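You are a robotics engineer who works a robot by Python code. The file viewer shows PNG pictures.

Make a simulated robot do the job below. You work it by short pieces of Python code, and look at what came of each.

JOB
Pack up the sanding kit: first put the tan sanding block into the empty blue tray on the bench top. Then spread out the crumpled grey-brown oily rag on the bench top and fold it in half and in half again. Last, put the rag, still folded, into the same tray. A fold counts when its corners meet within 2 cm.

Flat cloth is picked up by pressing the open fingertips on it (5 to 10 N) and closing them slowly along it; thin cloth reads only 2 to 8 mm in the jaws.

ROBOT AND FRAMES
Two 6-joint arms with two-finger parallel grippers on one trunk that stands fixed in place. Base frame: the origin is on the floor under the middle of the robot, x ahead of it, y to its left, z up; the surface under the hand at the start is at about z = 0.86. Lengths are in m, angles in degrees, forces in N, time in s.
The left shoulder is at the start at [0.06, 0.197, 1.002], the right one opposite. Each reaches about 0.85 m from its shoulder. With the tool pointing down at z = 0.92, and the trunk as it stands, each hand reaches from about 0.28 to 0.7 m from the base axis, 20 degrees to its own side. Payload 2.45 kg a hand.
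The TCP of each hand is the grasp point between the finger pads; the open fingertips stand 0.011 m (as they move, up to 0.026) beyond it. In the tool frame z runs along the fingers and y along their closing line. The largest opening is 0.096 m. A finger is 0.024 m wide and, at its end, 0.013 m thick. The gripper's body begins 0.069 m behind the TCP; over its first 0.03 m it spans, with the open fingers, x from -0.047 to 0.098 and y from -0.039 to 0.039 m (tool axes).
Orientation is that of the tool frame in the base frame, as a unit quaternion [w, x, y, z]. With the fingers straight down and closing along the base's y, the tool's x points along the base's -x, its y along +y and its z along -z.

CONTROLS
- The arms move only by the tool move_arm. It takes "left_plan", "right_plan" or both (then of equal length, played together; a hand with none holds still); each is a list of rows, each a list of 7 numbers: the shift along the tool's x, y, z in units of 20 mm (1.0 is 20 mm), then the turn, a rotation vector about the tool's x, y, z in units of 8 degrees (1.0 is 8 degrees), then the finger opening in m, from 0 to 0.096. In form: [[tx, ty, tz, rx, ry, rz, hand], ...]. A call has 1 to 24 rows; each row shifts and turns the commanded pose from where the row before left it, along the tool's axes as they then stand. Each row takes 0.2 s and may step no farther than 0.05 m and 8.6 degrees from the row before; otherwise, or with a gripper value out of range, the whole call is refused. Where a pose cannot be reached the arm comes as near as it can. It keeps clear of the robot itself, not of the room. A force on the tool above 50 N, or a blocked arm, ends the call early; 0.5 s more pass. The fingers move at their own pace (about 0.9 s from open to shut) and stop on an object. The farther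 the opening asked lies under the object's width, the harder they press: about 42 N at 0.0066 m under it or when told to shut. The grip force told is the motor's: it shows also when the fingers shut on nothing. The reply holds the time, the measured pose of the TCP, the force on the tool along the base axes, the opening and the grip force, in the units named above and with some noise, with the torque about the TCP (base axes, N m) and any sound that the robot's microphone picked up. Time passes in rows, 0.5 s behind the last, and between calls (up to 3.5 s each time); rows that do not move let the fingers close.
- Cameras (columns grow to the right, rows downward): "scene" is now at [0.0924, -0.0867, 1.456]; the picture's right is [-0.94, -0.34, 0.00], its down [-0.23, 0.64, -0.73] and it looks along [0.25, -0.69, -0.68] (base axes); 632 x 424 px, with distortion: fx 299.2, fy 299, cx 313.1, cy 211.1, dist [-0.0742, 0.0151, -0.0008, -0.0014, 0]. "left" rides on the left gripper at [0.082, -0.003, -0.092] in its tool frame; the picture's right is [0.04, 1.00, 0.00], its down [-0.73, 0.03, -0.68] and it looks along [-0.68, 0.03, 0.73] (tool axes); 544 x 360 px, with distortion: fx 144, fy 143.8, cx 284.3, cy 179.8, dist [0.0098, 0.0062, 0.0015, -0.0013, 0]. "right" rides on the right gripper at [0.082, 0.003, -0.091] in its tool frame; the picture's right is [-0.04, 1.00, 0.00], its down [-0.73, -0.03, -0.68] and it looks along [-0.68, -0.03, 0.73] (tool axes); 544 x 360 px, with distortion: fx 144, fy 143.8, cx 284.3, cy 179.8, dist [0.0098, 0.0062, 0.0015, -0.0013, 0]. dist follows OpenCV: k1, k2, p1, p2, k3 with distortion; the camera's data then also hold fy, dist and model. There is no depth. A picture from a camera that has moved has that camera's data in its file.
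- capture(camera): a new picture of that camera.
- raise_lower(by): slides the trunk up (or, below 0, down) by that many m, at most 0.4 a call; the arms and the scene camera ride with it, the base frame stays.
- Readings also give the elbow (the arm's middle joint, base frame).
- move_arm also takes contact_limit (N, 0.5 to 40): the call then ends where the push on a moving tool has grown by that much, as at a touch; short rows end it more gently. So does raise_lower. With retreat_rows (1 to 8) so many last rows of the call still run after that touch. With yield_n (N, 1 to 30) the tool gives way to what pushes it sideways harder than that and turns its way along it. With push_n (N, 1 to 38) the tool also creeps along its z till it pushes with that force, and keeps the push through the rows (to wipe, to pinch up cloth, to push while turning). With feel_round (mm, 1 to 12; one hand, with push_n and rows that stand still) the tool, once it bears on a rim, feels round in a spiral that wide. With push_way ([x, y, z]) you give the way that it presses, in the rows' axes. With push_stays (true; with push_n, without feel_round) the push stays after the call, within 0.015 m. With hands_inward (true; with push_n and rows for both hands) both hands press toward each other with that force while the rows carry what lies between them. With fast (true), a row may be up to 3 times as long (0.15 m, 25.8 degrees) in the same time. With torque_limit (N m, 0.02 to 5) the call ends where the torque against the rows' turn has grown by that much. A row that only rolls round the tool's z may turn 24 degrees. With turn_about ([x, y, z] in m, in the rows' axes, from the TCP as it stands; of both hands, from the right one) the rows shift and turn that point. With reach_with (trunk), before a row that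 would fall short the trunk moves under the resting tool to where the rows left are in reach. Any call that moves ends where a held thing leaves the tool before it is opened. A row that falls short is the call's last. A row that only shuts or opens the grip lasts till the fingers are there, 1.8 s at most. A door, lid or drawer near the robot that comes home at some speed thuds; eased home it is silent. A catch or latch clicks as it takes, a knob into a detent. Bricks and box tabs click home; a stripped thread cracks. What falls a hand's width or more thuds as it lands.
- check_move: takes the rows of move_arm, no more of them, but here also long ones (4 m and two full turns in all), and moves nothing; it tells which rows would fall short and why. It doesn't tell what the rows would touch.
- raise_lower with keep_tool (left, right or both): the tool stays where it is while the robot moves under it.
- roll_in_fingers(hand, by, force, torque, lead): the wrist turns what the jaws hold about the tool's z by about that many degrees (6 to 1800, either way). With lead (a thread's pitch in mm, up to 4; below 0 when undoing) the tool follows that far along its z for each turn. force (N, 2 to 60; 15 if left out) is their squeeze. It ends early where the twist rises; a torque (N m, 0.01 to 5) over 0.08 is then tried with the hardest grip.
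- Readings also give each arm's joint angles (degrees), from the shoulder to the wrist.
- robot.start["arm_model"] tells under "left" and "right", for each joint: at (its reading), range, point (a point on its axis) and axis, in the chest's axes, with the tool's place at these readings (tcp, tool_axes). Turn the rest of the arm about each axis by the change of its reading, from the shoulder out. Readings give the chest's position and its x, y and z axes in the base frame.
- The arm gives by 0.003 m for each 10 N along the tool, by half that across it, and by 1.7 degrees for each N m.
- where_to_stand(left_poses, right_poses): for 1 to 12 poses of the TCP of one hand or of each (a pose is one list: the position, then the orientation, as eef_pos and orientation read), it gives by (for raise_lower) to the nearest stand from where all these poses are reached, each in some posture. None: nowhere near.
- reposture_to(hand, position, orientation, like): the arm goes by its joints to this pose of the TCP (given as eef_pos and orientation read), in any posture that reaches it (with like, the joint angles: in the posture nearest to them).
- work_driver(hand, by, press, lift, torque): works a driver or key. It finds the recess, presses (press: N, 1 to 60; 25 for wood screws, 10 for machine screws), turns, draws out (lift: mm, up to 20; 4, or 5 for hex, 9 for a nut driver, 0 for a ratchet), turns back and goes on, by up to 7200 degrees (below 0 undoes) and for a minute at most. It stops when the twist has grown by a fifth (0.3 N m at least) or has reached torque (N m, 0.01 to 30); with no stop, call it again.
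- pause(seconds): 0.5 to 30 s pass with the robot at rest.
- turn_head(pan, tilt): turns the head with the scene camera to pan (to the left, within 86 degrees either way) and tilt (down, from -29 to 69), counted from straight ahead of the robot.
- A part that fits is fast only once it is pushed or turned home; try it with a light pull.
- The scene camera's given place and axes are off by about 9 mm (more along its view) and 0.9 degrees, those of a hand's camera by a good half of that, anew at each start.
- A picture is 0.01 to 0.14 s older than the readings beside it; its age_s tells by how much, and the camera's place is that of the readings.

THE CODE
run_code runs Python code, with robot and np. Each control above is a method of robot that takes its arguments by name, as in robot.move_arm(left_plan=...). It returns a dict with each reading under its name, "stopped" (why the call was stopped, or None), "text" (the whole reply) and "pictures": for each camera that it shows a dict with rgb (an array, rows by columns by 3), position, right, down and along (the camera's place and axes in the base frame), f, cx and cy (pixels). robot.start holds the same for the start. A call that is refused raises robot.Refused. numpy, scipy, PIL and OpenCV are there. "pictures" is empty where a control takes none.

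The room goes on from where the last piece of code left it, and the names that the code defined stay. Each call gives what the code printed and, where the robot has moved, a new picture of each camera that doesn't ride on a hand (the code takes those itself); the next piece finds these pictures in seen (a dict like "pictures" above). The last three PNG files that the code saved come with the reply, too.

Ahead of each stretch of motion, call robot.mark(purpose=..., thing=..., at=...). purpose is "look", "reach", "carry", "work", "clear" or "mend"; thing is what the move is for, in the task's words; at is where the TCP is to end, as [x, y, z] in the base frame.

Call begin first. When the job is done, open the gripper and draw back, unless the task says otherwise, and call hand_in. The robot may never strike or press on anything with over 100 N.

Request:
begin()

```text
The code runs in /workdir/runs/start0.
time_s: 0.0
left_eef_pos: [0.439, -0.0069, 1.1348]
left_orientation: [0.0, 0.001, 1.0, 0.0]
left_contact_force: [0.1, -0.3, -0.3]
left_ft_torque: [-0.03, -0.01, 0.0]
left_gripper_width: 0.0959
left_grip_force: 0.0
left_joint angles: [-39.6, 31.2, 0.0, 66.6, -15.4, 95.1, 40.0]
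left_elbow: [0.2156, 0.1669, 1.2965]
right_eef_pos: [0.3306, -0.4402, 1.2374]
right_orientation: [0.0, 0.001, 1.0, -0.001]
right_contact_force: [0.1, 0.0, 0.2]
right_ft_torque: [0.0, -0.01, 0.03]
right_gripper_width: 0.0961
right_grip_force: 0.1
right_joint angles: [14.6, 3.6, 0.0, 54.1, -21.6, 115.3, -25.1]
right_elbow: [0.115, -0.3223, 1.3101]
trunk travel left (down, up): [-0.477, 0.113]
chest position: [0.001, -0.0003, 1.0008]
chest axes: [[1.0, -0.0004, -0.0005], [0.0004, 1.0, 0.0], [0.0005, 0.0, 1.0]]
head pan, tilt: [-69.9, 42.9]
at 0 s; pictures: scene
```

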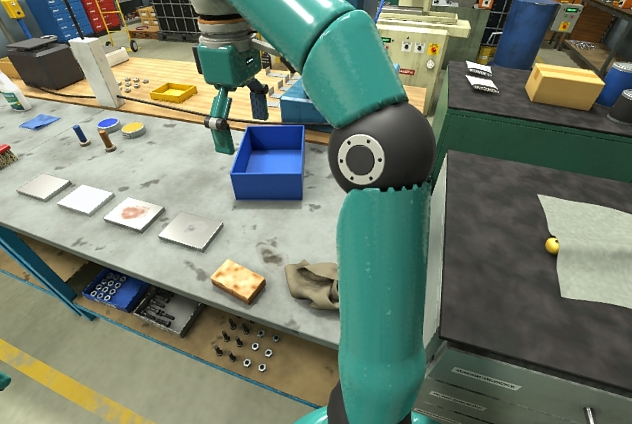

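```python
from PIL import Image
import json
print(robot.start.keys())
for k,v in robot.start.items():
    if k not in('pictures',): print(k, v)
def save(p,name,scale=2):
    im=Image.fromarray(np.asarray(p['rgb']).astype(np.uint8))
    im=im.resize((im.width*scale,im.height*scale),Image.LANCZOS); im.save(name)
P={}
for c in ['scene','left','right']:
    r=robot.capture(camera=c)
    P[c]=r['pictures'][c]
    print({k:v for k,v in P[c].items() if k!='rgb'})
    save(P[c],c+'.png')
```

```text
dict_keys(['stopped', 'text', 'time_s', 'left_eef_pos', 'left_orientation', 'left_contact_force', 'left_ft_torque', 'left_gripper_width', 'left_grip_force', 'left_joint angles', 'left_elbow', 'right_eef_pos', 'right_orientation', 'right_contact_force', 'right_ft_torque', 'right_gripper_width', 'right_grip_force', 'right_joint angles', 'right_elbow', 'trunk travel left (down, up)', 'chest position', 'chest axes', 'head pan, tilt', 'pictures', 'arm_model'])
stopped None
text time_s: 0.0
left_eef_pos: [0.439, -0.0069, 1.1348]
left_orientation: [0.0, 0.001, 1.0, 0.0]
left_contact_force: [0.1, -0.3, -0.3]
left_ft_torque: [-0.03, -0.01, 0.0]
left_gripper_width: 0.0959
left_grip_force: 0.0
left_joint angles: [-39.6, 31.2, 0.0, 66.6, -15.4, 95.1, 40.0]
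left_elbow: [0.2156, 0.1669, 1.2965]
right_eef_pos: [0.3306, -0.4402, 1.2374]
right_orientation: [0.0, 0.001, 1.0, -0.001]
right_contact_force: [0.1, 0.0, 0.2]
right_ft_torque: [0.0, -0.01, 0.03]
right_gripper_width: 0.0961
right_grip_force: 0.1
right_joint angles: [14.6, 3.6, 0.0, 54.1, -21.6, 115.3, -25.1]
right_elbow: [0.115, -0.3223, 1.3101]
trunk travel left (down, up): [-0.477, 0.113]
chest position: [0.001, -0.0003, 1.0008]
chest axes: [[1.0, -0.0004, -0.0005], [0.0004, 1.0, 0.0], [0.0005, 0.0, 1.0]]
head pan, tilt: [-69.9, 42.9]
time_s 0.0
left_eef_pos [0.439, -0.0069, 1.1348]
left_orientation [0.0, 0.001, 1.0, 0.0]
left_contact_force [0.1, -0.3, -0.3]
left_ft_torque [-0.03, -0.01, 0.0]
left_gripper_width 0.0959
left_grip_force 0.0
left_joint angles [-39.6, 31.2, 0.0, 66.6, -15.4, 95.1, 40.0]
left_elbow [0.2156, 0.1669, 1.2965]
right_eef_pos [0.3306, -0.4402, 1.2374]
right_orientation [0.0, 0.001, 1.0, -0.001]
right_contact_force [0.1, 0.0, 0.2]
right_ft_torque [0.0, -0.01, 0.03]
right_gripper_width 0.0961
right_grip_force 0.1
right_joint angles [14.6, 3.6, 0.0, 54.1, -21.6, 115.3, -25.1]
right_elbow [0.115, -0.3223, 1.3101]
trunk travel left (down, up) [-0.477, 0.113]
chest position [0.001, -0.0003, 1.0008]
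chest axes [[1.0, -0.0004, -0.0005], [0.0004, 1.0, 0.0], [0.0005, 0.0, 1.0]]
head pan, tilt [-69.9, 42.9]
arm_model {'left': {'at': [-39.64, 31.2, 0.0, 66.58, -15.35, 95.12, 39.97], 'range': [[-129.0, 129.0], [-84.0, 118.0], [0.0, 0.0], [2.0, 147.0], [-164.0, 164.0], [-115.0, 115.0], [-172.0, 172.0]], 'point': [[0.0596, 0.143, -0.147], [0.0595, 0.1972, 0.0015], [0.0996, 0.1955, 0.0936], [0.2164, 0.167, 0.2979], [0.2897, 0.1177, 0.3402], [0.4376, -0.0064, 0.3576], [0.4377, -0.0065, 0.2876]], 'axis': [[-0.0004, 0.3429, 0.9394], [0.6381, 0.7234, -0.2638], [0.0, 0.0, 0.0], [0.6381, 0.7234, -0.2638], [-0.7629, 0.6402, -0.0898], [0.6428, 0.766, -0.0001], [-0.0003, 0.0004, 1.0]], 'slides': [False, False, False, False, False, False, False], 'tcp': [0.4377, -0.0065, 0.136], 'tool_axes': [[-1.0, 0.0005, -0.0003], [0.0005, 1.0, -0.0004], [0.0003, -0.0004, -1.0]]}, 'right': {'at': [14.62, 3.6, 0.0, 54.08, -21.55, 115.27, -25.1], 'range': [[-129.0, 129.0], [-84.0, 118.0], [0.0, 0.0], [2.0, 147.0], [-164.0, 164.0], [-115.0, 115.0], [-172.0, 172.0]], 'point': [[0.0596, -0.1429, -0.147], [0.0595, -0.1972, 0.0015], [0.0656, -0.233, 0.0951], [0.114, -0.3243, 0.3085], [0.1703, -0.3651, 0.3775], [0.3288, -0.4396, 0.4607], [0.329, -0.4396, 0.3907]], 'axis': [[0.0004, 0.3429, -0.9394], [0.2522, 0.909, 0.3319], [0.0, 0.0, 0.0], [0.2522, 0.909, 0.3319], [0.8176, -0.3837, 0.4295], [0.4248, 0.9053, 0.0001], [0.0026, -0.0011, -1.0]], 'slides': [False, False, False, False, False, False, False], 'tcp': [0.3294, -0.4398, 0.2391], 'tool_axes': [[-1.0, 0.0006, -0.0026], [0.0006, 1.0, -0.0011], [0.0026, -0.0011, -1.0]]}}
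{'position': array([ 0.0924, -0.0867,  1.456 ]), 'right': array([-9.390e-01, -3.439e-01,  4.000e-04]), 'down': array([-0.2343,  0.6388, -0.7329]), 'along': array([ 0.2518, -0.6882, -0.6804]), 'f': 299.2, 'cx': 313.1, 'cy': 211.1, 'fy': 299.0, 'dist': array([-0.0742,  0.0151, -0.0008, -0.0014,  0.    ]), 'model': 'radial', 'age_s': 0.043}
{'position': array([ 0.3564, -0.0093,  1.2265]), 'right': array([-0.0392,  0.9992, -0.0012]), 'down': array([0.7336, 0.0297, 0.6789]), 'along': array([ 0.6784,  0.0257, -0.7342]), 'f': 144.0, 'cx': 284.3, 'cy': 179.8, 'fy': 143.8, 'dist': array([ 0.0098,  0.0062,  0.0015, -0.0013,  0.    ]), 'model': 'radial', 'age_s': 0.027}
{'position': array([ 0.2477, -0.4359,  1.3284]), 'right': array([ 0.0411,  0.9992, -0.0034]), 'down': array([ 0.7325, -0.0278,  0.6802]), 'along': array([ 0.6795, -0.0304, -0.733 ]), 'f': 144.0, 'cx': 284.3, 'cy': 179.8, 'fy': 143.8, 'dist': array([ 0.0098,  0.0062,  0.0015, -0.0013,  0.    ]), 'model': 'radial', 'age_s': 0.033}
at 0 s; pictures: scene.png, left.png, right.png
```

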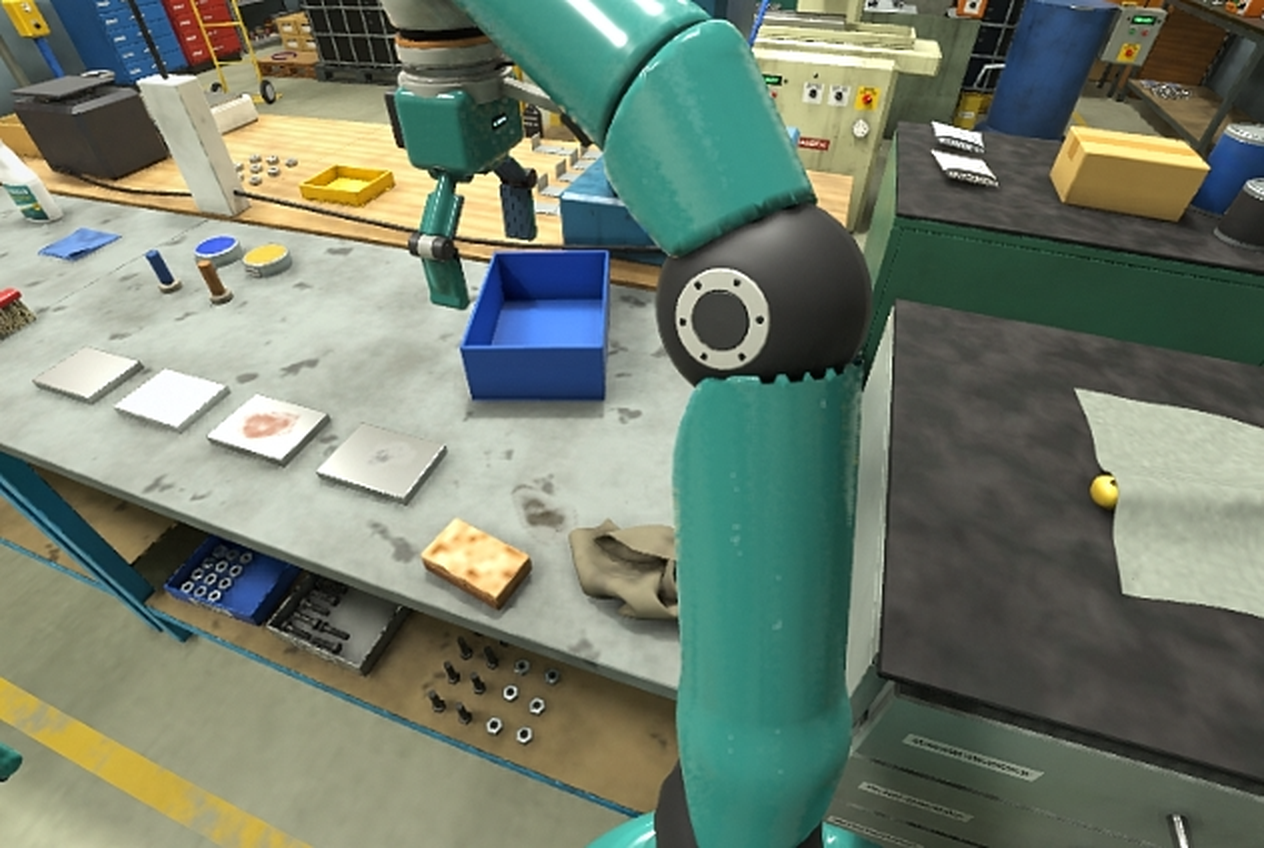

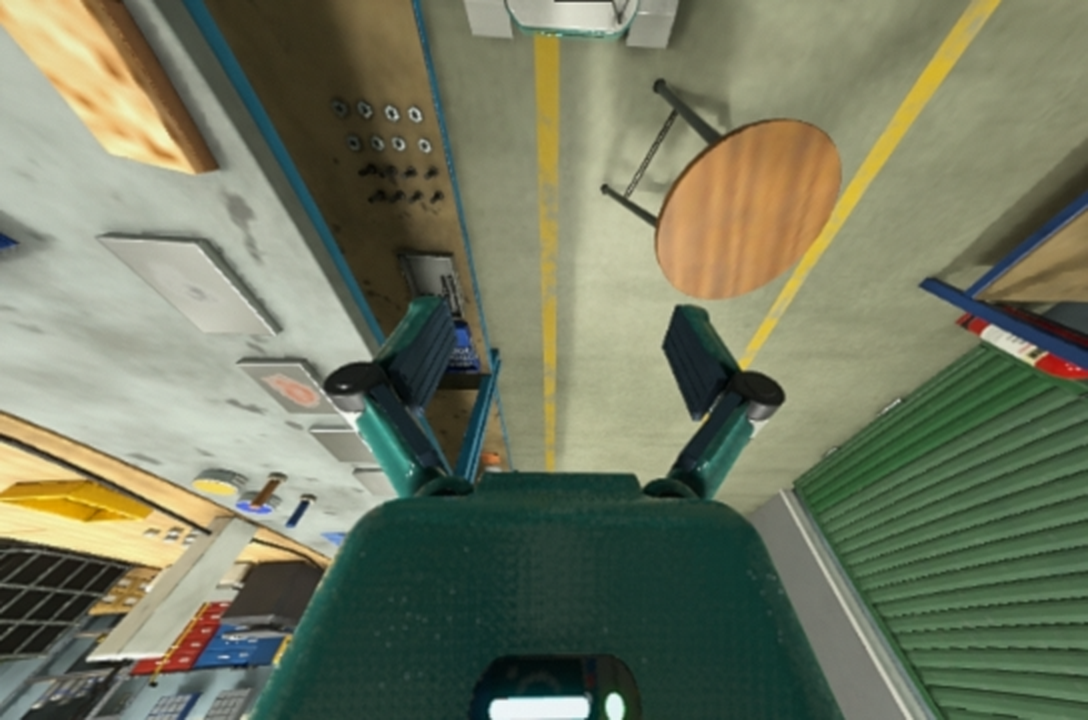

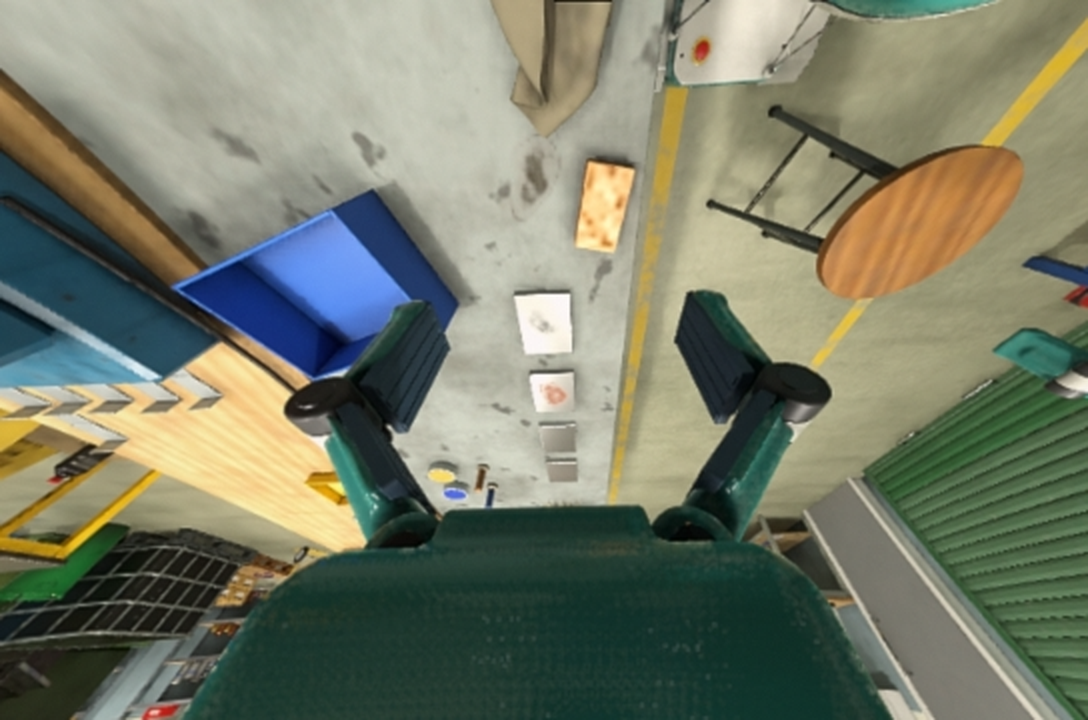

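```python
import cv2
from scipy.spatial.transform import Rotation as Rot
def K(p): return np.array([[p['f'],0,p['cx']],[0,p.get('fy',p['f']),p['cy']],[0,0,1.]])
def Rc(p): return np.array([p['right'],p['down'],p['along']]).T
def ray(p,u,v):
    n=cv2.undistortPoints(np.array([[[u,v]]],float),K(p),np.array(p['dist'],float))[0,0]
    d=Rc(p)@np.array([n[0],n[1],1.]); return d/np.linalg.norm(d)
def hit(p,u,v,z=0.86):
    d=ray(p,u,v); o=np.array(p['position']); return o+d*(z-o[2])/d[2]
def proj(p,X):
    X=np.atleast_2d(np.array(X,float)); c=(X-np.array(p['position']))@Rc(p)
    zz=np.where(c[:,2]>1e-3,c[:,2],1e-3)
    x=c[:,0]/zz;y=c[:,1]/zz;k1,k2,p1,p2,k3=p['dist'];r2=x*x+y*y
    f=1+k1*r2+k2*r2*r2+k3*r2**3
    xd=x*f+2*p1*x*y+p2*(r2+2*x*x); yd=y*f+p1*(r2+2*y*y)+2*p2*x*y
    uv=np.stack([p['f']*xd+p['cx'],p.get('fy',p['f'])*yd+p['cy']],1)
    uv[(c[:,2]<=1e-3)|(r2>9)]=-1e4
    return uv
def tri(ps,uvs):
    A=np.zeros((3,3));b=np.zeros(3)
    for p,uv in zip(ps,uvs):
        d=ray(p,*uv);M=np.eye(3)-np.outer(d,d);A+=M;b+=M@np.array(p['position'])
    X=np.linalg.solve(A,b)
    return X,[np.linalg.norm(np.cross(X-np.array(p['position']),ray(p,*uv))) for p,uv in zip(ps,uvs)]
def ortho(p,name,xr=(-0.3,0.7),yr=(-1.0,-0.2),z=0.86,res=0.001,grid=0.05,marks=None):
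    # picture: right = -x , down = +y  (as seen from the robot looking to its right)
    xs=np.arange(xr[1],xr[0],-res); ys=np.arange(yr[0],yr[1],res)
    XX,YY=np.meshgrid(xs,ys); X=np.stack([XX.ravel(),YY.ravel(),np.full(XX.size,z)],1)
    uv=proj(p,X).astype(np.float32)
    im=cv2.remap(np.asarray(p['rgb']).astype(np.uint8),uv[:,0].reshape(XX.shape),uv[:,1].reshape(XX.shape),cv2.INTER_CUBIC)
    raw=im.copy()
    if grid:
        ov=im.copy()
        for x in np.arange(np.ceil(xr[0]/grid)*grid,xr[1],grid):
            u=int(round((xr[1]-x)/res)); cv2.line(ov,(u,0),(u,im.shape[0]),(255,255,0),1)
        for y in np.arange(np.ceil(yr[0]/grid)*grid,yr[1],grid):
            v=int(round((y-yr[0])/res)); cv2.line(ov,(0,v),(im.shape[1],v),(255,255,0),1)
        im=cv2.addWeighted(im,0.7,ov,0.3,0)
        for x in np.arange(np.ceil(xr[0]/grid)*grid,xr[1],grid):
            u=int(round((xr[1]-x)/res)); cv2.putText(im,'%.2f'%x,(u-14,12),0,0.38,(255,0,0),1,cv2.LINE_AA)
        for y in np.arange(np.ceil(yr[0]/grid)*grid,yr[1],grid):
            v=int(round((y-yr[0])/res)); cv2.putText(im,'%.2f'%y,(0,v+4),0,0.38,(255,0,0),1,cv2.LINE_AA)
    for m in (marks or []):
        cv2.circle(im,(int(round((xr[1]-m[0])/res)),int(round((m[1]-yr[0])/res))),4,(255,0,255),1,cv2.LINE_AA)
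    if name: Image.fromarray(im).save(name)
    return raw
ortho(P['scene'],'o_scene.png',xr=(-0.4,0.8),yr=(-1.15,-0.2))
ortho(P['right'],'o_right.png',xr=(-0.4,0.8),yr=(-1.15,-0.2))
```

```text
at 0 s; pictures: o_scene.png, o_right.png
```

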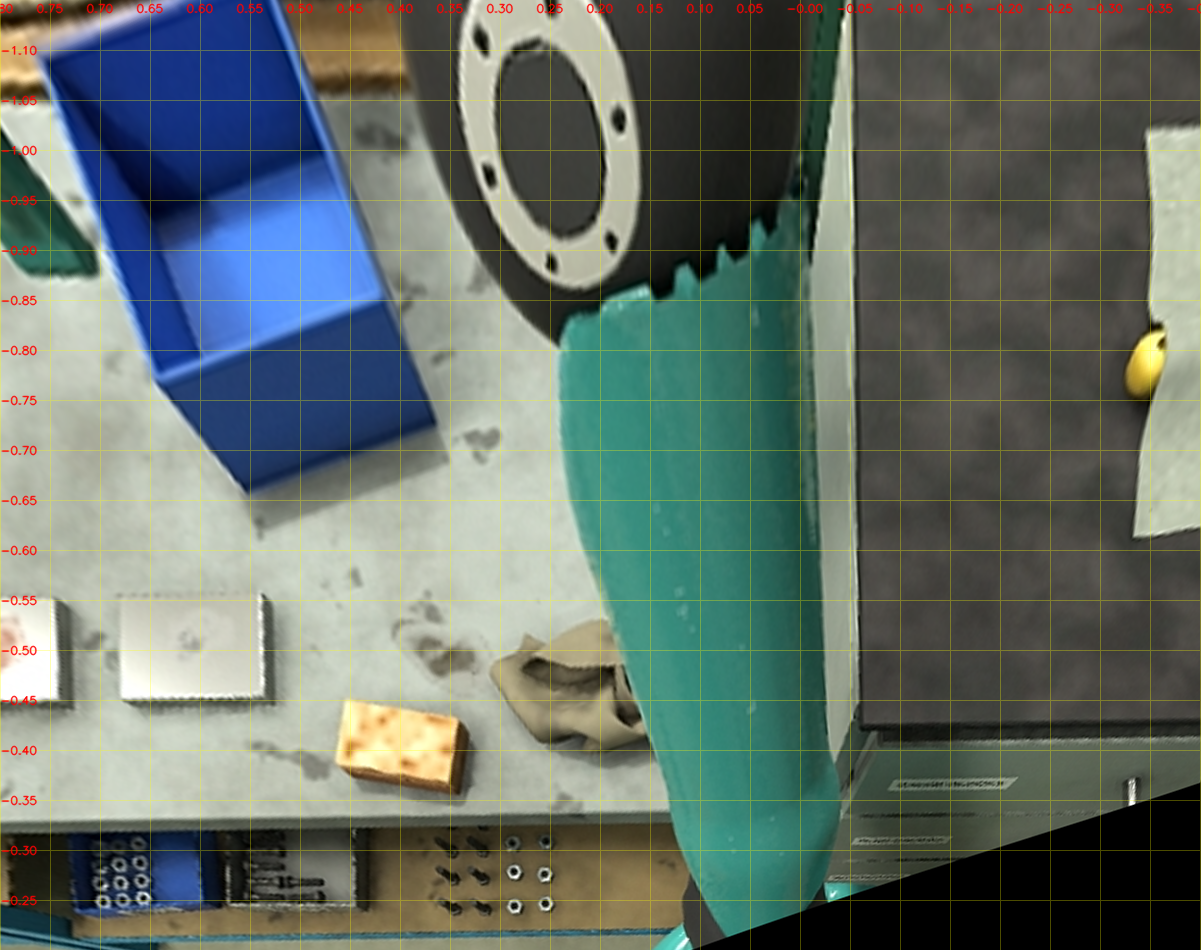

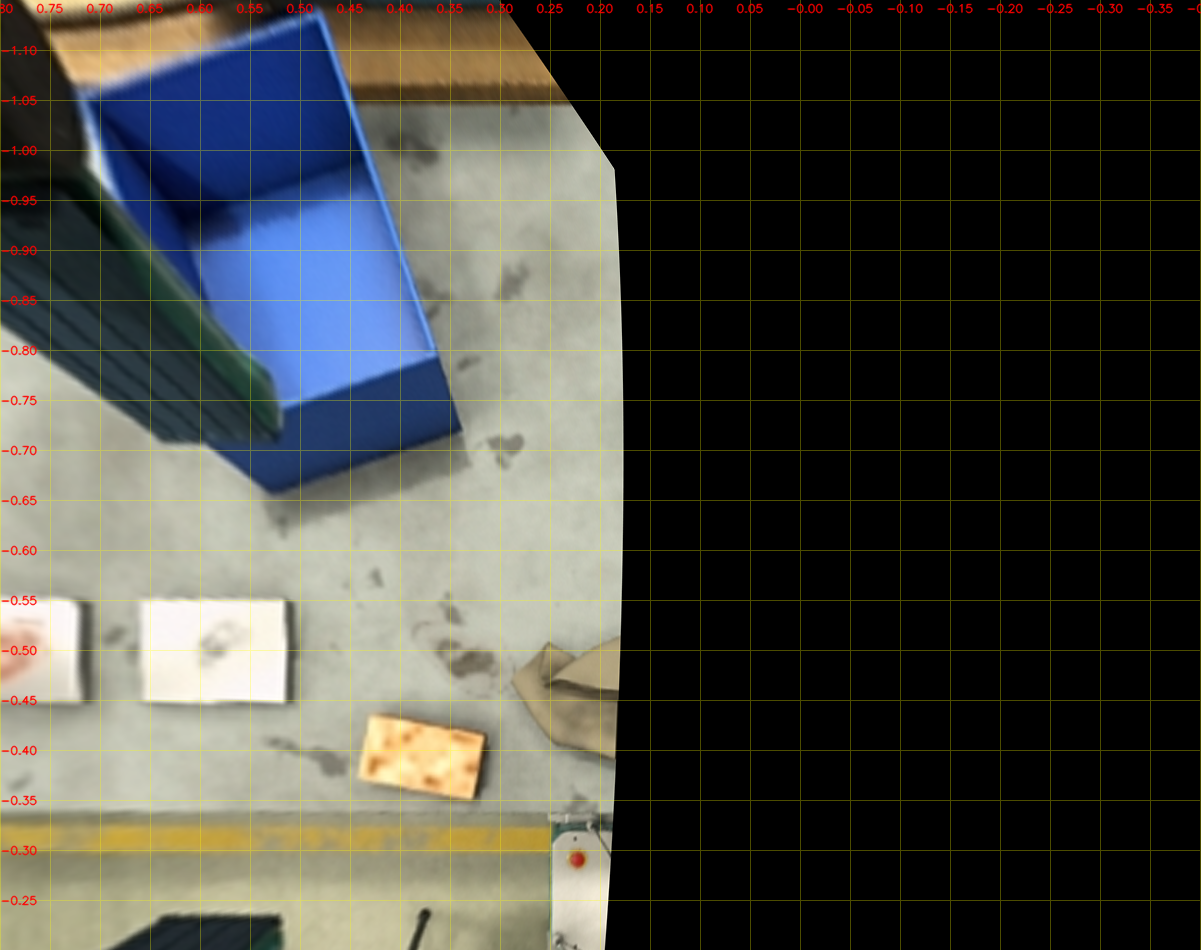

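```python
def crop(p,name,u0,v0,u1,v1,s=8,step=10,pts=None):
    im=np.asarray(p['rgb']).astype(np.uint8)[v0:v1,u0:u1]
    im=cv2.resize(im,None,fx=s,fy=s,interpolation=cv2.INTER_CUBIC)
    for u in range((u0//step+1)*step,u1,step):
        x=int((u-u0+0.5)*s); cv2.line(im,(x,0),(x,8),(255,0,0),1); cv2.putText(im,str(u),(x-12,20),0,0.4,(255,0,0),1,cv2.LINE_AA)
    for v in range((v0//step+1)*step,v1,step):
        y=int((v-v0+0.5)*s); cv2.line(im,(0,y),(8,y),(255,0,0),1); cv2.putText(im,str(v),(10,y+4),0,0.4,(255,0,0),1,cv2.LINE_AA)
    if pts is not None:
        for q in pts: cv2.circle(im,(int((q[0]-u0+0.5)*s),int((q[1]-v0+0.5)*s)),4,(255,0,255),1,cv2.LINE_AA)
    Image.fromarray(im).save(name)
crop(P['scene'],'a.png',140,110,350,320,s=5)
crop(P['right'],'b.png',70,0,340,200,s=5)
crop(P['left'],'c.png',0,0,200,220,s=5)
```

```text
at 0 s; pictures: a.png, b.png, c.png
```

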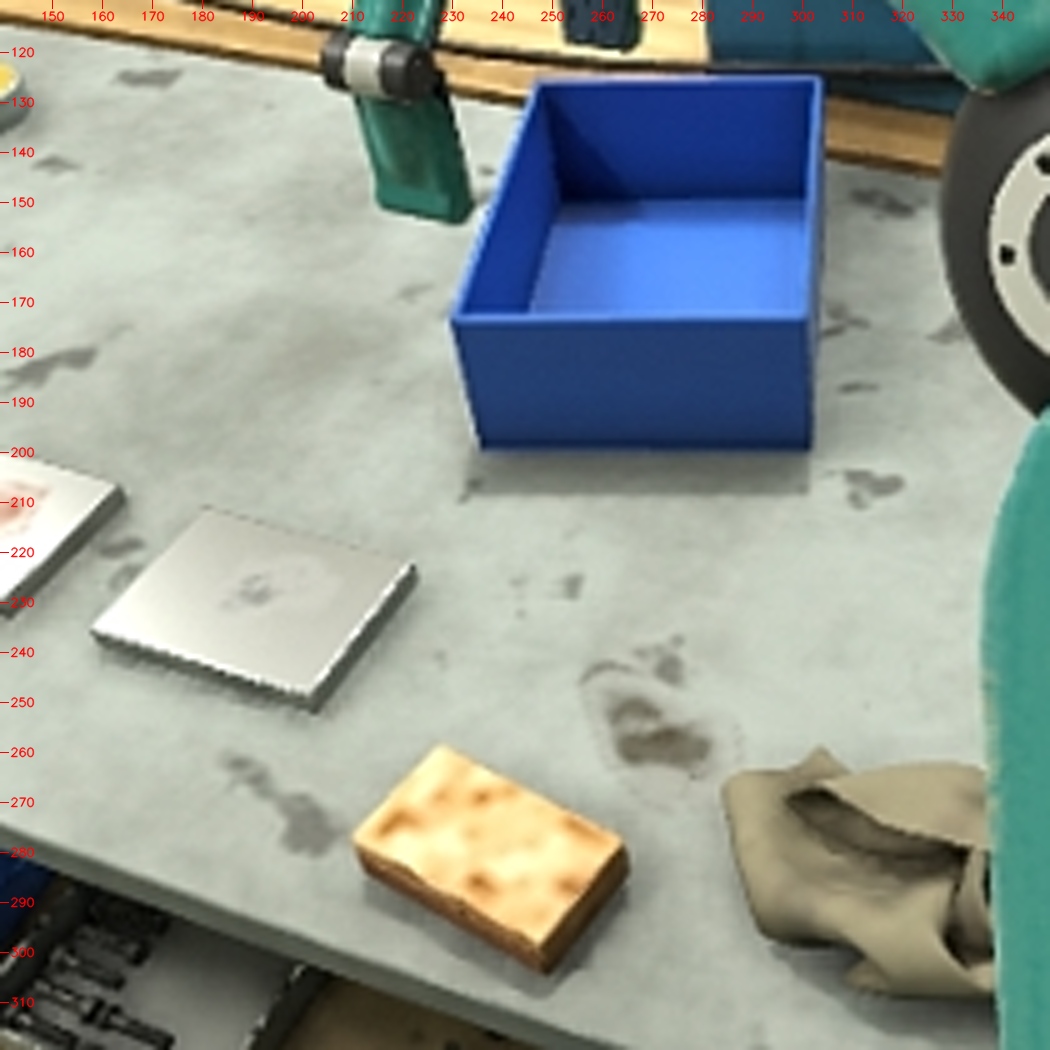

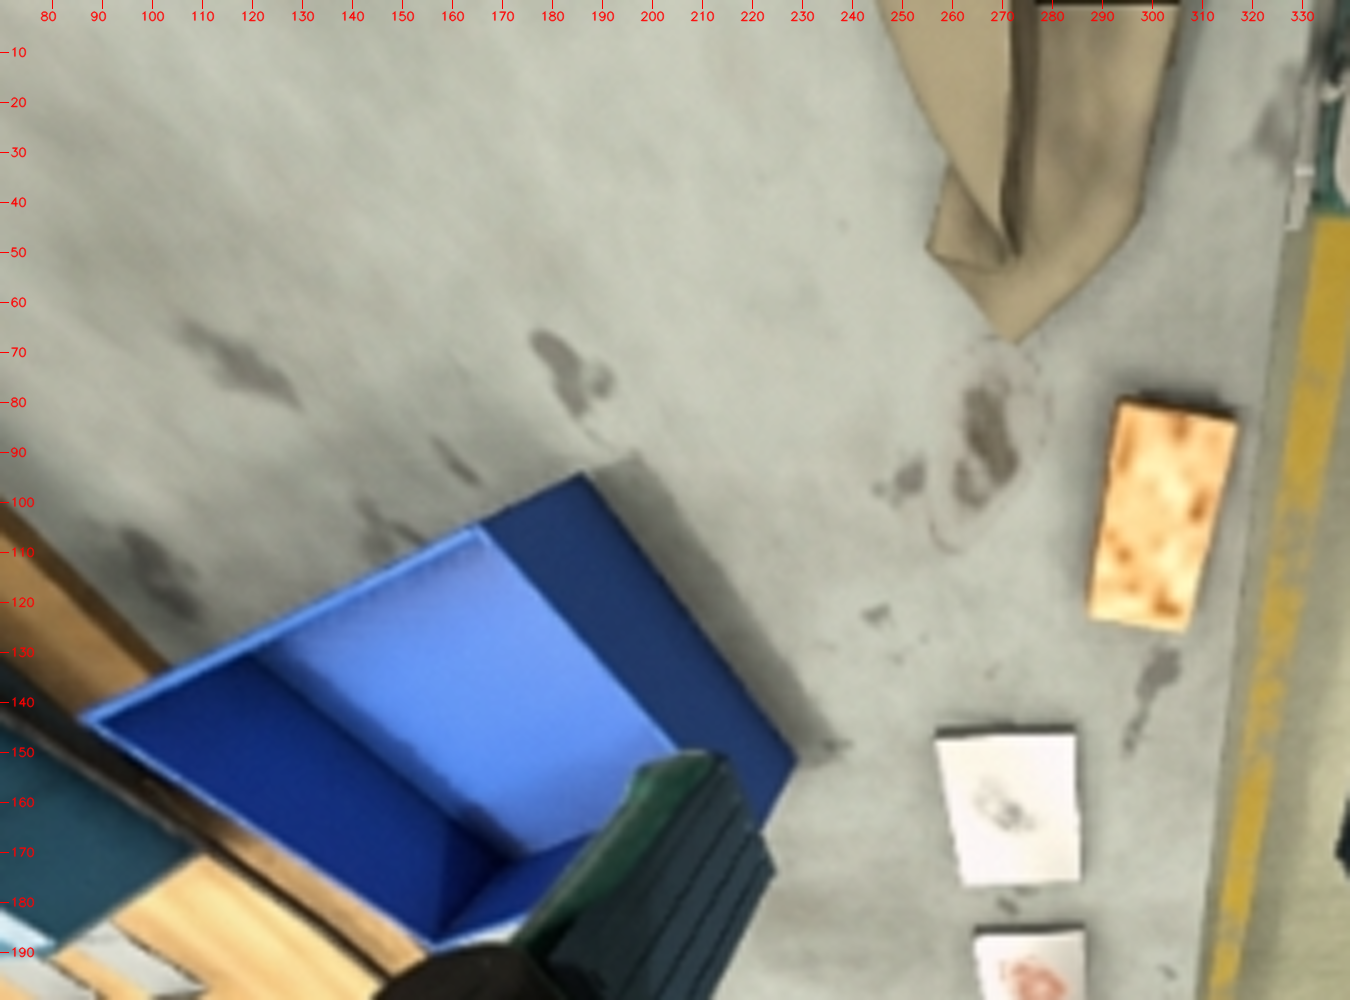

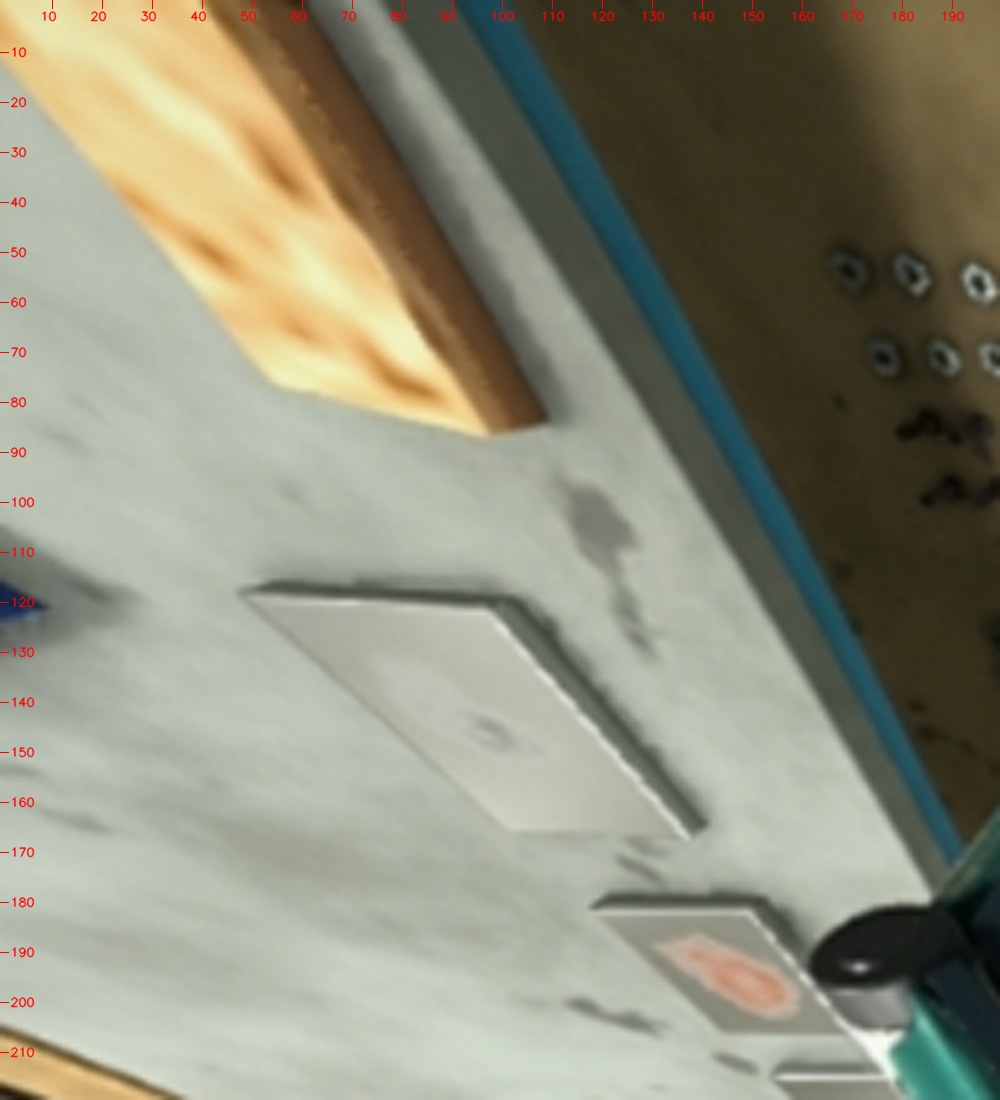

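```python
from scipy.optimize import least_squares
CAL={'scene':np.zeros(6),'left':np.zeros(6),'right':np.zeros(6)}
def fix(p,cam,c=None):
    c=CAL[cam] if c is None else c
    R=Rc(p); U,_,Vt=np.linalg.svd(R); R=U@Vt
    q=dict(p); q['position']=np.array(p['position'])+R@c[:3]
    R2=R@Rot.from_rotvec(c[3:]).as_matrix(); q['right'],q['down'],q['along']=R2.T
    return q
OBS={} # name -> list of (cam,pic,uv)
def add(name,**kw):
    for c,uv in kw.items(): OBS.setdefault(name,[]).append((c,P[c],uv))
add('pA',scene=(222.3,222.5),right=(256.7,147),left=(47.5,118.3))
add('pB',scene=(201.5,248.5),right=(284.5,146.3),left=(98,121.3))
add('pC',scene=(157.7,235.7),right=(285.7,175.5),left=(138,167.3))
add('pD',scene=(180.7,210.7),right=(262,176.7),left=(101.5,165.5))
add('b1',scene=(228,258.3),right=(287.3,123),left=(54,76))
add('b2',scene=(210.3,277.5),right=(306.5,125.8),left=(97,86.5))
add('b3',scene=(247.5,297.5),right=(317,84))
add('b4',scene=(264.5,277.5),right=(293.5,80))
add('g_t1',scene=(235.5,199.3),right=(229,151.7),left=(10,121))
add('g_t2',scene=(301.7,199.5),right=(186,94))
add('t2',scene=(301.7,173),right=(165.5,104.3))
add('t3',scene=(303.7,124.7),right=(85,143))
add('t4',scene=(246.7,125.3),right=(156,189.5))
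add('g_s1',scene=(254,226.5),right=(244.7,122.3))
add('g_s2',scene=(201,275),right=(301.3,134),left=(119.5,104))
add('g_s3',scene=(163.5,218.7),right=(271.3,180.7),left=(127.5,173))
add('g_s4',scene=(311,187),right=(161,92.5))
def BA(zb=0.86,zsig=0.004,verbose=True):
    names=list(OBS); cams=['scene','left','right']
    X0=[tri([fix(p,c) for c,p,uv in OBS[n]],[uv for c,p,uv in OBS[n]])[0] for n in names]
    sig={'scene':np.r_[0.004,0.004,0.007,[np.radians(0.55)]*3],'left':np.r_[0.0025,0.0025,0.004,[np.radians(0.33)]*3]}; sig['right']=sig['left']
    def f(x):
        C={c:x[6*i:6*i+6] for i,c in enumerate(cams)}; z=x[18]; X=x[19:].reshape(-1,3); r=[]
        for c in cams: r+=list(C[c]/sig[c])
        r.append((z-zb)/zsig); cache={}
        for n,Xi in zip(names,X):
            for c,p,uv in OBS[n]:
                if id(p) not in cache: cache[id(p)]=fix(p,c,C[c])
                r+=list((proj(cache[id(p)],Xi)[0]-uv)/0.6)
            if n.startswith('g_'): r.append((Xi[2]-z)/0.0005)
        return np.array(r)
    x0=np.r_[np.concatenate([CAL[c] for c in cams]),zb,np.ravel(X0)]
    s=least_squares(f,x0,loss='soft_l1',f_scale=2,x_scale=0.01)
    for i,c in enumerate(cams): CAL[c]=s.x[6*i:6*i+6]; print(c,np.round(CAL[c][:3]*1000,1),np.round(np.degrees(CAL[c][3:]),2))
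    print('z',s.x[18],'rms',np.sqrt(np.mean(s.fun**2)))
    PT=dict(zip(names,s.x[19:].reshape(-1,3)))
    if verbose:
        for n in names: print(n,np.round(PT[n],4),[np.round(proj(fix(p,c),PT[n])[0]-uv,1).tolist() for c,p,uv in OBS[n]])
    return PT
PT=BA(zsig=0.006)
print(hit(fix(P['scene'],'scene'),229.7,172.7,PT['t2'][2]))
```

```text
scene [2.7 0.2 2.2] [-0.54  0.83  0.63]
left [ 0.3 -0.5 -2.5] [-0.02 -0.05 -0.13]
right [0.3 1.4 3.5] [-0.06  0.04  0.04]
z 0.8591251731032115 rms 0.4242314011954573
pA [ 0.5098 -0.5456  0.874 ] [[-0.3, -0.3], [-0.1, 0.2], [0.1, -0.5]]
pB [ 0.5105 -0.4475  0.873 ] [[-0.2, 0.1], [-0.2, -0.1], [-0.1, -0.1]]
pC [ 0.6485 -0.447   0.872 ] [[-0.2, -0.4], [0.1, -0.1], [0.1, -0.3]]
pD [ 0.6477 -0.5466  0.8735] [[0.0, -0.0], [0.1, -0.5], [-0.0, 0.4]]
b1 [ 0.4237 -0.4353  0.8863] [[-0.3, 0.0], [-0.2, 0.0], [0.0, -0.2]]
b2 [ 0.4342 -0.3754  0.886 ] [[-0.2, -0.5], [0.0, -0.2], [0.2, -0.3]]
b3 [ 0.3269 -0.3557  0.8905] [[0.4, 0.1], [0.2, 0.4]]
b4 [ 0.3163 -0.4156  0.8869] [[0.4, 0.0], [0.2, 0.3]]
g_t1 [ 0.5323 -0.6552  0.8591] [[0.3, 0.2], [0.1, -0.3], [-0.1, 0.5]]
g_t2 [ 0.3427 -0.7196  0.8592] [[0.2, 0.4], [-0.1, 0.3]]
t2 [ 0.3401 -0.7126  0.9638] [[-0.7, 0.1], [-0.2, -0.3]]
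t3 [ 0.4296 -0.9771  0.9661] [[0.2, -0.1], [0.1, 0.1]]
t4 [ 0.6305 -0.9337  0.9511] [[0.0, 0.0], [0.0, 0.0]]
g_s1 [ 0.4273 -0.5721  0.8591] [[0.2, 0.1], [0.0, 0.2]]
g_s2 [ 0.4737 -0.3864  0.8591] [[0.2, 0.1], [0.4, -0.0], [-0.3, 0.4]]
g_s3 [ 0.6876 -0.5129  0.8591] [[0.1, 0.1], [-0.0, -0.2], [-0.0, 0.3]]
g_s4 [ 0.3369 -0.7862  0.8591] [[0.0, 0.1], [-0.1, 0.1]]
[ 0.52801067 -0.64990783  0.96376771]
at 0 s; pictures: none, as the robot has not moved
```

```python
AM=robot.start['arm_model']
CH=np.array([0.001,-0.0003,1.0008])
def fk(side,q,ch=None,pts=False):
    ch=CH if ch is None else ch
    m=AM[side]; R=np.eye(3); t=np.zeros(3); J=[]
    for i in range(7):
        a=np.array(m['axis'][i]); p=np.array(m['point'][i]); J.append(R@p+t+ch)
        if np.linalg.norm(a)<0.5: continue
        Ri=Rot.from_rotvec(a/np.linalg.norm(a)*np.radians(q[i]-m['at'][i])).as_matrix()
        t=R@(p-Ri@p)+t; R=R@Ri
    T=np.array(m['tool_axes']).T
    pos=R@np.array(m['tcp'])+t+ch; Rt=R@T
    return (pos,Rt,np.array(J)) if pts else (pos,Rt)
def ik(side,pos,R,q0,ch=None):
    m=AM[side]; idx=[0,1,3,4,5,6]; lo=np.array([m['range'][i][0] for i in idx]); hi=np.array([m['range'][i][1] for i in idx])
    def f(x):
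        q=np.zeros(7); q[idx]=x; p,Rt=fk(side,q,ch)
        return np.r_[(p-pos)*1000,np.degrees(Rot.from_matrix(Rt@R.T).as_rotvec())*2]
    s=least_squares(f,np.clip(np.array(q0,float)[idx],lo+1e-3,hi-1e-3),bounds=(lo,hi),max_nfev=60)
    q=np.zeros(7); q[idx]=s.x; return q,np.linalg.norm(s.fun)
def q2R(q): return Rot.from_quat([q[1],q[2],q[3],q[0]]).as_matrix()
def R2q(R): x=Rot.from_matrix(R).as_quat(); return [float(x[3]),float(x[0]),float(x[1]),float(x[2])]
def Rz(a): return Rot.from_euler('z',a,degrees=True).as_matrix()
R0=np.diag([-1.,1,-1])
def ori(yaw,tilt=0,tdir=0):
    # yaw: heading in which the hand camera looks (0=+x); fingertips lean by tilt toward heading tdir
    ax=np.array([np.sin(np.radians(tdir)),-np.cos(np.radians(tdir)),0])
    return Rot.from_rotvec(ax*np.radians(tilt)).as_matrix()@Rz(yaw)@R0
print(np.round(ori(0,30,0),2))
for s in ['left','right']:
    q=np.array(AM[s]['at']); 
    for e in (2,10,20,30,60,147):
        q[3]=e; p,R,J=fk(s,q,pts=True); print(s,e,np.linalg.norm(J[5]-J[1]),np.linalg.norm(p-J[5]))
qr=np.array(AM['right']['at']); ql=np.array(AM['left']['at'])
TO=np.array([0.341,-0.716,0.86]); TU=np.array([0.947,0.32,0]); TV=np.array([0.32,-0.947,0])
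for yaw,tl,td in [(-10.4,0,0),(-10.4,30,169.6),(-10.4,45,169.6),(169.6,30,169.6),(169.6,45,169.6),(-10.4,30,-10.4),(169.6,30,-10.4)]:
    q,e=ik('right',np.array([0.375,-0.3955,0.875]),ori(yaw,tl,td),qr); print('block',yaw,tl,td,np.round(q),round(e,1))
for d in (0.06,0.09,0.12,0.15,0.18):
  for tl in (15,25,35,45):
    for yaw in (-71.3,108.7):
        q0=qr.copy(); q0[6]=0 if yaw<0 else 150
        q,e=ik('right',TO+0.06*TU+d*TV+[0,0,0.02],ori(yaw,tl,-71.3),q0); print('tray',d,tl,yaw,np.round(q),round(e,1))
```

```text
[[-0.87  0.    0.5 ]
 [ 0.    1.    0.  ]
 [-0.5   0.   -0.87]]
left 2 0.621127306551047 0.22160004512634915
left 10 0.6238243051176234 0.2216000451263492
left 20 0.6229483653201697 0.22160004512634926
left 30 0.617361376776058 0.22160004512634907
left 60 0.5729485835422503 0.22160004512634923
left 147 0.2487486375818696 0.22160004512634915
right 2 0.6211864463256813 0.22160090252523795
right 10 0.623877553023373 0.221600902525238
right 20 0.6229938005529061 0.22160090252523792
right 30 0.6173985579680623 0.22160090252523798
right 60 0.572958970271548 0.22160090252523795
right 147 0.24867512902346267 0.22160090252523798
block -10.4 0 0 [ 26.  13.   0. 118. -27.  43.   3.] 0.0
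block -10.4 30 169.6 [ 23.  32.   0.  93. -23.  80.   1.] 0.0
block -10.4 45 169.6 [ 23.  42.   0.  80. -23.  97.   0.] 0.0
block 169.6 30 169.6 [  22.   31.    0.   94.  -26.   79. -172.] 10.8
block 169.6 45 169.6 [  22.   41.    0.   82.  -24.   96. -172.] 14.0
block -10.4 30 -10.4 [ 35.   4.   0. 141.  32.  -3. -63.] 0.0
block 169.6 30 -10.4 [  35.    3.    0.  141. -148.    3.  -62.] 0.0
tray 0.06 15 -71.3 [ 52.  49.   0.  36. -18.  66.  21.] 0.0
tray 0.06 15 108.7 [ 59.  42.   0.  50.   4.  52. 172.] 41.4
tray 0.06 25 -71.3 [ 52.  39.   0.  59. -27.  44.  31.] 0.0
tray 0.06 25 108.7 [ 59.  35.   0.  68.   7.  31. 172.] 37.9
tray 0.06 35 -71.3 [ 51.  34.   0.  73. -46.  29.  51.] 0.0
tray 0.06 35 108.7 [ 59.  31.   0.  80.   8.  12. 172.] 34.4
tray 0.06 45 -71.3 [ 50.  32.   0.  83. -84.  22.  88.] 0.0
tray 0.06 45 108.7 [ 51.  32.   0.  83.  96. -22.  88.] 0.0
tray 0.09 15 -71.3 [ 53.  59.   0.  13. -16.  73.  16.] 7.7
tray 0.09 15 108.7 [ 58.  64.   0.   2.  -4.  78. 172.] 40.7
tray 0.09 25 -71.3 [ 53.  47.   0.  42. -23.  52.  25.] 0.0
tray 0.09 25 108.7 [ 60.  41.   0.  54.   5.  39. 172.] 38.1
tray 0.09 35 -71.3 [ 52.  40.   0.  61. -39.  33.  41.] 0.0
tray 0.09 35 108.7 [ 59.  36.   0.  69.   7.  18. 172.] 34.6
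tray 0.09 45 -71.3 [ 52.  37.   0.  74. -72.  23.  74.] 0.0
tray 0.09 45 108.7 [ 52.  37.   0.  74. 108. -23.  74.] 0.0
tray 0.12 15 -71.3 [ 54.  60.   0.  13. -16.  67.  16.] 21.2
tray 0.12 15 108.7 [ 59.  61.   0.  11.  -1.  67. 172.] 43.6
tray 0.12 25 -71.3 [ 53.  61.   0.  13. -19.  64.  18.] 4.2
tray 0.12 25 108.7 [ 60.  52.   0.  31.   2.  52. 172.] 38.3
tray 0.12 35 -71.3 [ 53.  47.   0.  46. -31.  40.  32.] 0.0
tray 0.12 35 108.7 [ 60.  42.   0.  56.   5.  26. 172.] 34.9
tray 0.12 45 -71.3 [ 53.  42.   0.  62. -58.  25.  59.] 0.0
tray 0.12 45 108.7 [ 59.  39.   0.  69.   7.   6. 172.] 31.3
tray 0.15 15 -71.3 [ 55.  61.   0.  13. -16.  59.  15.] 35.2
tray 0.15 15 108.7 [ 60.  61.   0.  13.  -0.  59. 172.] 50.1
tray 0.15 25 -71.3 [ 55.  61.   0.  13. -19.  57.  17.] 18.3
tray 0.15 25 108.7 [ 59.  61.   0.  12.  -1.  56. 172.] 39.9
tray 0.15 35 -71.3 [ 54.  62.   0.  13. -23.  54.  20.] 1.7
tray 0.15 35 108.7 [ 60.  51.   0.  36.   3.  37. 172.] 35.1
tray 0.15 45 -71.3 [ 53.  49.   0.  47. -44.  29.  43.] 0.0
tray 0.15 45 108.7 [ 60.  45.   0.  56.   5.  14. 172.] 31.6
tray 0.18 15 -71.3 [ 56.  62.   0.  13. -16.  52.  15.] 49.8
tray 0.18 15 108.7 [ 60.  62.   0.  14.   1.  51. 172.] 59.9
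tray 0.18 25 -71.3 [ 56.  63.   0.  13. -19.  49.  17.] 33.2
tray 0.18 25 108.7 [ 60.  62.   0.  14.   1.  48. 172.] 46.7
tray 0.18 35 -71.3 [ 55.  63.   0.  13. -23.  46.  19.] 16.9
tray 0.18 35 108.7 [ 60.  63.   0.  14.   0.  45. 172.] 36.7
tray 0.18 45 -71.3 [ 54.  64.   0.  13. -28.  43.  24.] 1.1
tray 0.18 45 108.7 [ 60.  54.   0.  36.   3.  25. 172.] 31.9
at 0 s; pictures: none, as the robot has not moved
```

```python
from scipy.interpolate import PchipInterpolator
from scipy.spatial.transform import Slerp
ST=dict(robot.start); LOG=[]
def upd(r):
    global CH
    for k,v in r.items():
        if k!='pictures': ST[k]=v
    CH=np.array(ST['chest position']); return r
def pose(s): return np.array(ST[s+'_eef_pos'],float),q2R(ST[s+'_orientation'])
GRIP={'left':0.096,'right':0.096}
def sample(s,wps,v=0.04,w=7.5,n=None,ease=True,start=None):
    # wps: list of (pos,R or None,opening or None); smooth path through them
    p0,Rs=start if start is not None else pose(s)
    Ps=[p0];Rr=[Rs];G=[GRIP[s]]
    for wp in wps:
        Ps.append(np.array(wp[0],float)); Rr.append(Rr[-1] if len(wp)<2 or wp[1] is None else wp[1]); G.append(G[-1] if len(wp)<3 or wp[2] is None else wp[2])
    Ps=np.array(Ps); t=[0]
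    for i in range(1,len(Ps)):
        a=np.degrees(Rot.from_matrix(Rr[i-1].T@Rr[i]).magnitude())
        t.append(t[-1]+max(np.linalg.norm(Ps[i]-Ps[i-1])/v,a/w,1e-3))
    t=np.array(t); fp=PchipInterpolator(t,Ps); sl=Slerp(t,Rot.from_matrix(np.array(Rr)))
    N=n or max(1,int(np.ceil(t[-1]+(1.5 if ease and t[-1]>1.5 else 0))))
    while True:
        wt=np.ones(N)
        if ease and N>=5: wt[0]=0.55; wt[-1]=0.3; wt[-2]=0.7
        tt=np.minimum(np.cumsum(wt)/wt.sum()*t[-1],t[-1])
        out=[(fp(x),sl(x).as_matrix(),float(np.interp(x,t,G))) for x in tt]
        rw=torows(out,(p0,Rs))
        a=np.array(rw)
        if np.linalg.norm(a[:,:3],axis=1).max()<=2.47 and np.linalg.norm(a[:,3:6],axis=1).max()<=1.06: return out
        if n: raise Exception('n too small')
        N+=1
def torows(seq,st):
    p,R=st; rows=[]
    for (pn,Rn,g) in seq:
        rows.append([float(x) for x in np.r_[R.T@(pn-p)/0.02,np.degrees(Rot.from_matrix(R.T@Rn).as_rotvec())/8,np.clip(g,0,0.096)]]); p,R=pn,Rn
    return rows
def show(sides=('right',)):
    for s in sides:
        p,R=pose(s)
        print(s,'p',np.round(p,4),'z',np.round(R[:,2],2),'y',np.round(R[:,1],2),'F',ST[s+'_contact_force'],'w',ST[s+'_gripper_width'],'gf',ST[s+'_grip_force'],'q',ST[s+'_joint angles'])
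    ex=[l for l in ST['text'].split('\n') if not any(l.startswith(k) for k in ('left_','right_','chest','trunk t','head pan','time_s'))]
    print('t',ST['time_s'],'stopped',ST['stopped'],'chest z',ST['chest position'][2],ex)
def simq(s,seq,q=None):
    q=np.array(ST[s+'_joint angles']) if q is None else q; out=[]
    for p,R,g in seq:
        q,e=ik(s,p,R,q); out.append(np.r_[q,e])
    return np.array(out)
def check(s,seq):
    rows=torows(seq,pose(s))
    r=robot.check_move(**{s+'_plan':rows[:24]}); print(len(rows),r['text'][:600])
def run(s,seq,hold=0,**kw):
    rows=torows(seq,pose(s)); rows+= [[0,0,0,0,0,0,rows[-1][6]]]*hold
    k=int(np.ceil(len(rows)/24)); m=int(np.ceil(len(rows)/k))
    for i in range(0,len(rows),m):
        r=upd(robot.move_arm(**{s+'_plan':rows[i:i+m]},**kw)); GRIP[s]=rows[i:i+m][-1][6]
        if r['stopped']: break
    show((s,)); return r
def go(s,wps,v=0.04,w=7.5,hold=0,ease=True,**kw): return run(s,sample(s,wps,v,w,ease=ease),hold=hold,**kw)
def grip(s,g,n=1,**kw):
    r=upd(robot.move_arm(**{s+'_plan':[[0,0,0,0,0,0,float(g)]]*n},**kw)); GRIP[s]=g; show((s,)); return r
PICS=[]
def cap(c):
    p=robot.capture(camera=c)['pictures'][c]; P[c]=p; PICS.append((c,p)); return fix(p,c)
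def mark(purpose,thing,at): robot.mark(purpose=purpose,thing=thing,at=[float(round(x,3)) for x in at])
P0=dict(P)
BC=np.array([0.375,-0.3955,0.86]); BA_=np.array([np.cos(np.radians(-10.4)),np.sin(np.radians(-10.4)),0])
Rg=ori(-10.4,45,169.6)
pg=BC+0.040*BA_+[0,0,0.028]
pre=pg+[0.0,0,0.14]
seq=sample('right',[(pre,Rg,0.096)])
print(np.round(simq('right',seq))); check('right',seq)
```

```text
[[ 15.   5.   0.  57. -22. 115. -23.   0.]
 [ 14.   9.   0.  60. -23. 115. -19.   0.]
 [ 15.  13.   0.  62. -24. 115. -16.   2.]
 [ 15.  18.   0.  64. -24. 115. -13.   4.]
 [ 15.  23.   0.  64. -24. 115.  -9.   8.]
 [ 16.  28.   0.  64. -23. 115.  -6.  12.]
 [ 16.  32.   0.  64. -23. 115.  -4.  16.]
 [ 16.  33.   0.  63. -23. 115.  -4.  18.]]
8 right hand would fall short: row 3, 4, 5, 6, 7, 8 (row 3: joint 5 at its end (1 is at the shoulder); short by 0.01 m and 3.0 degrees; the last pose is in reach with the trunk moved by 0.1 m; with reach_with the robot looks for a place from which the rows are in reach)
at 0 s; pictures: scene
```

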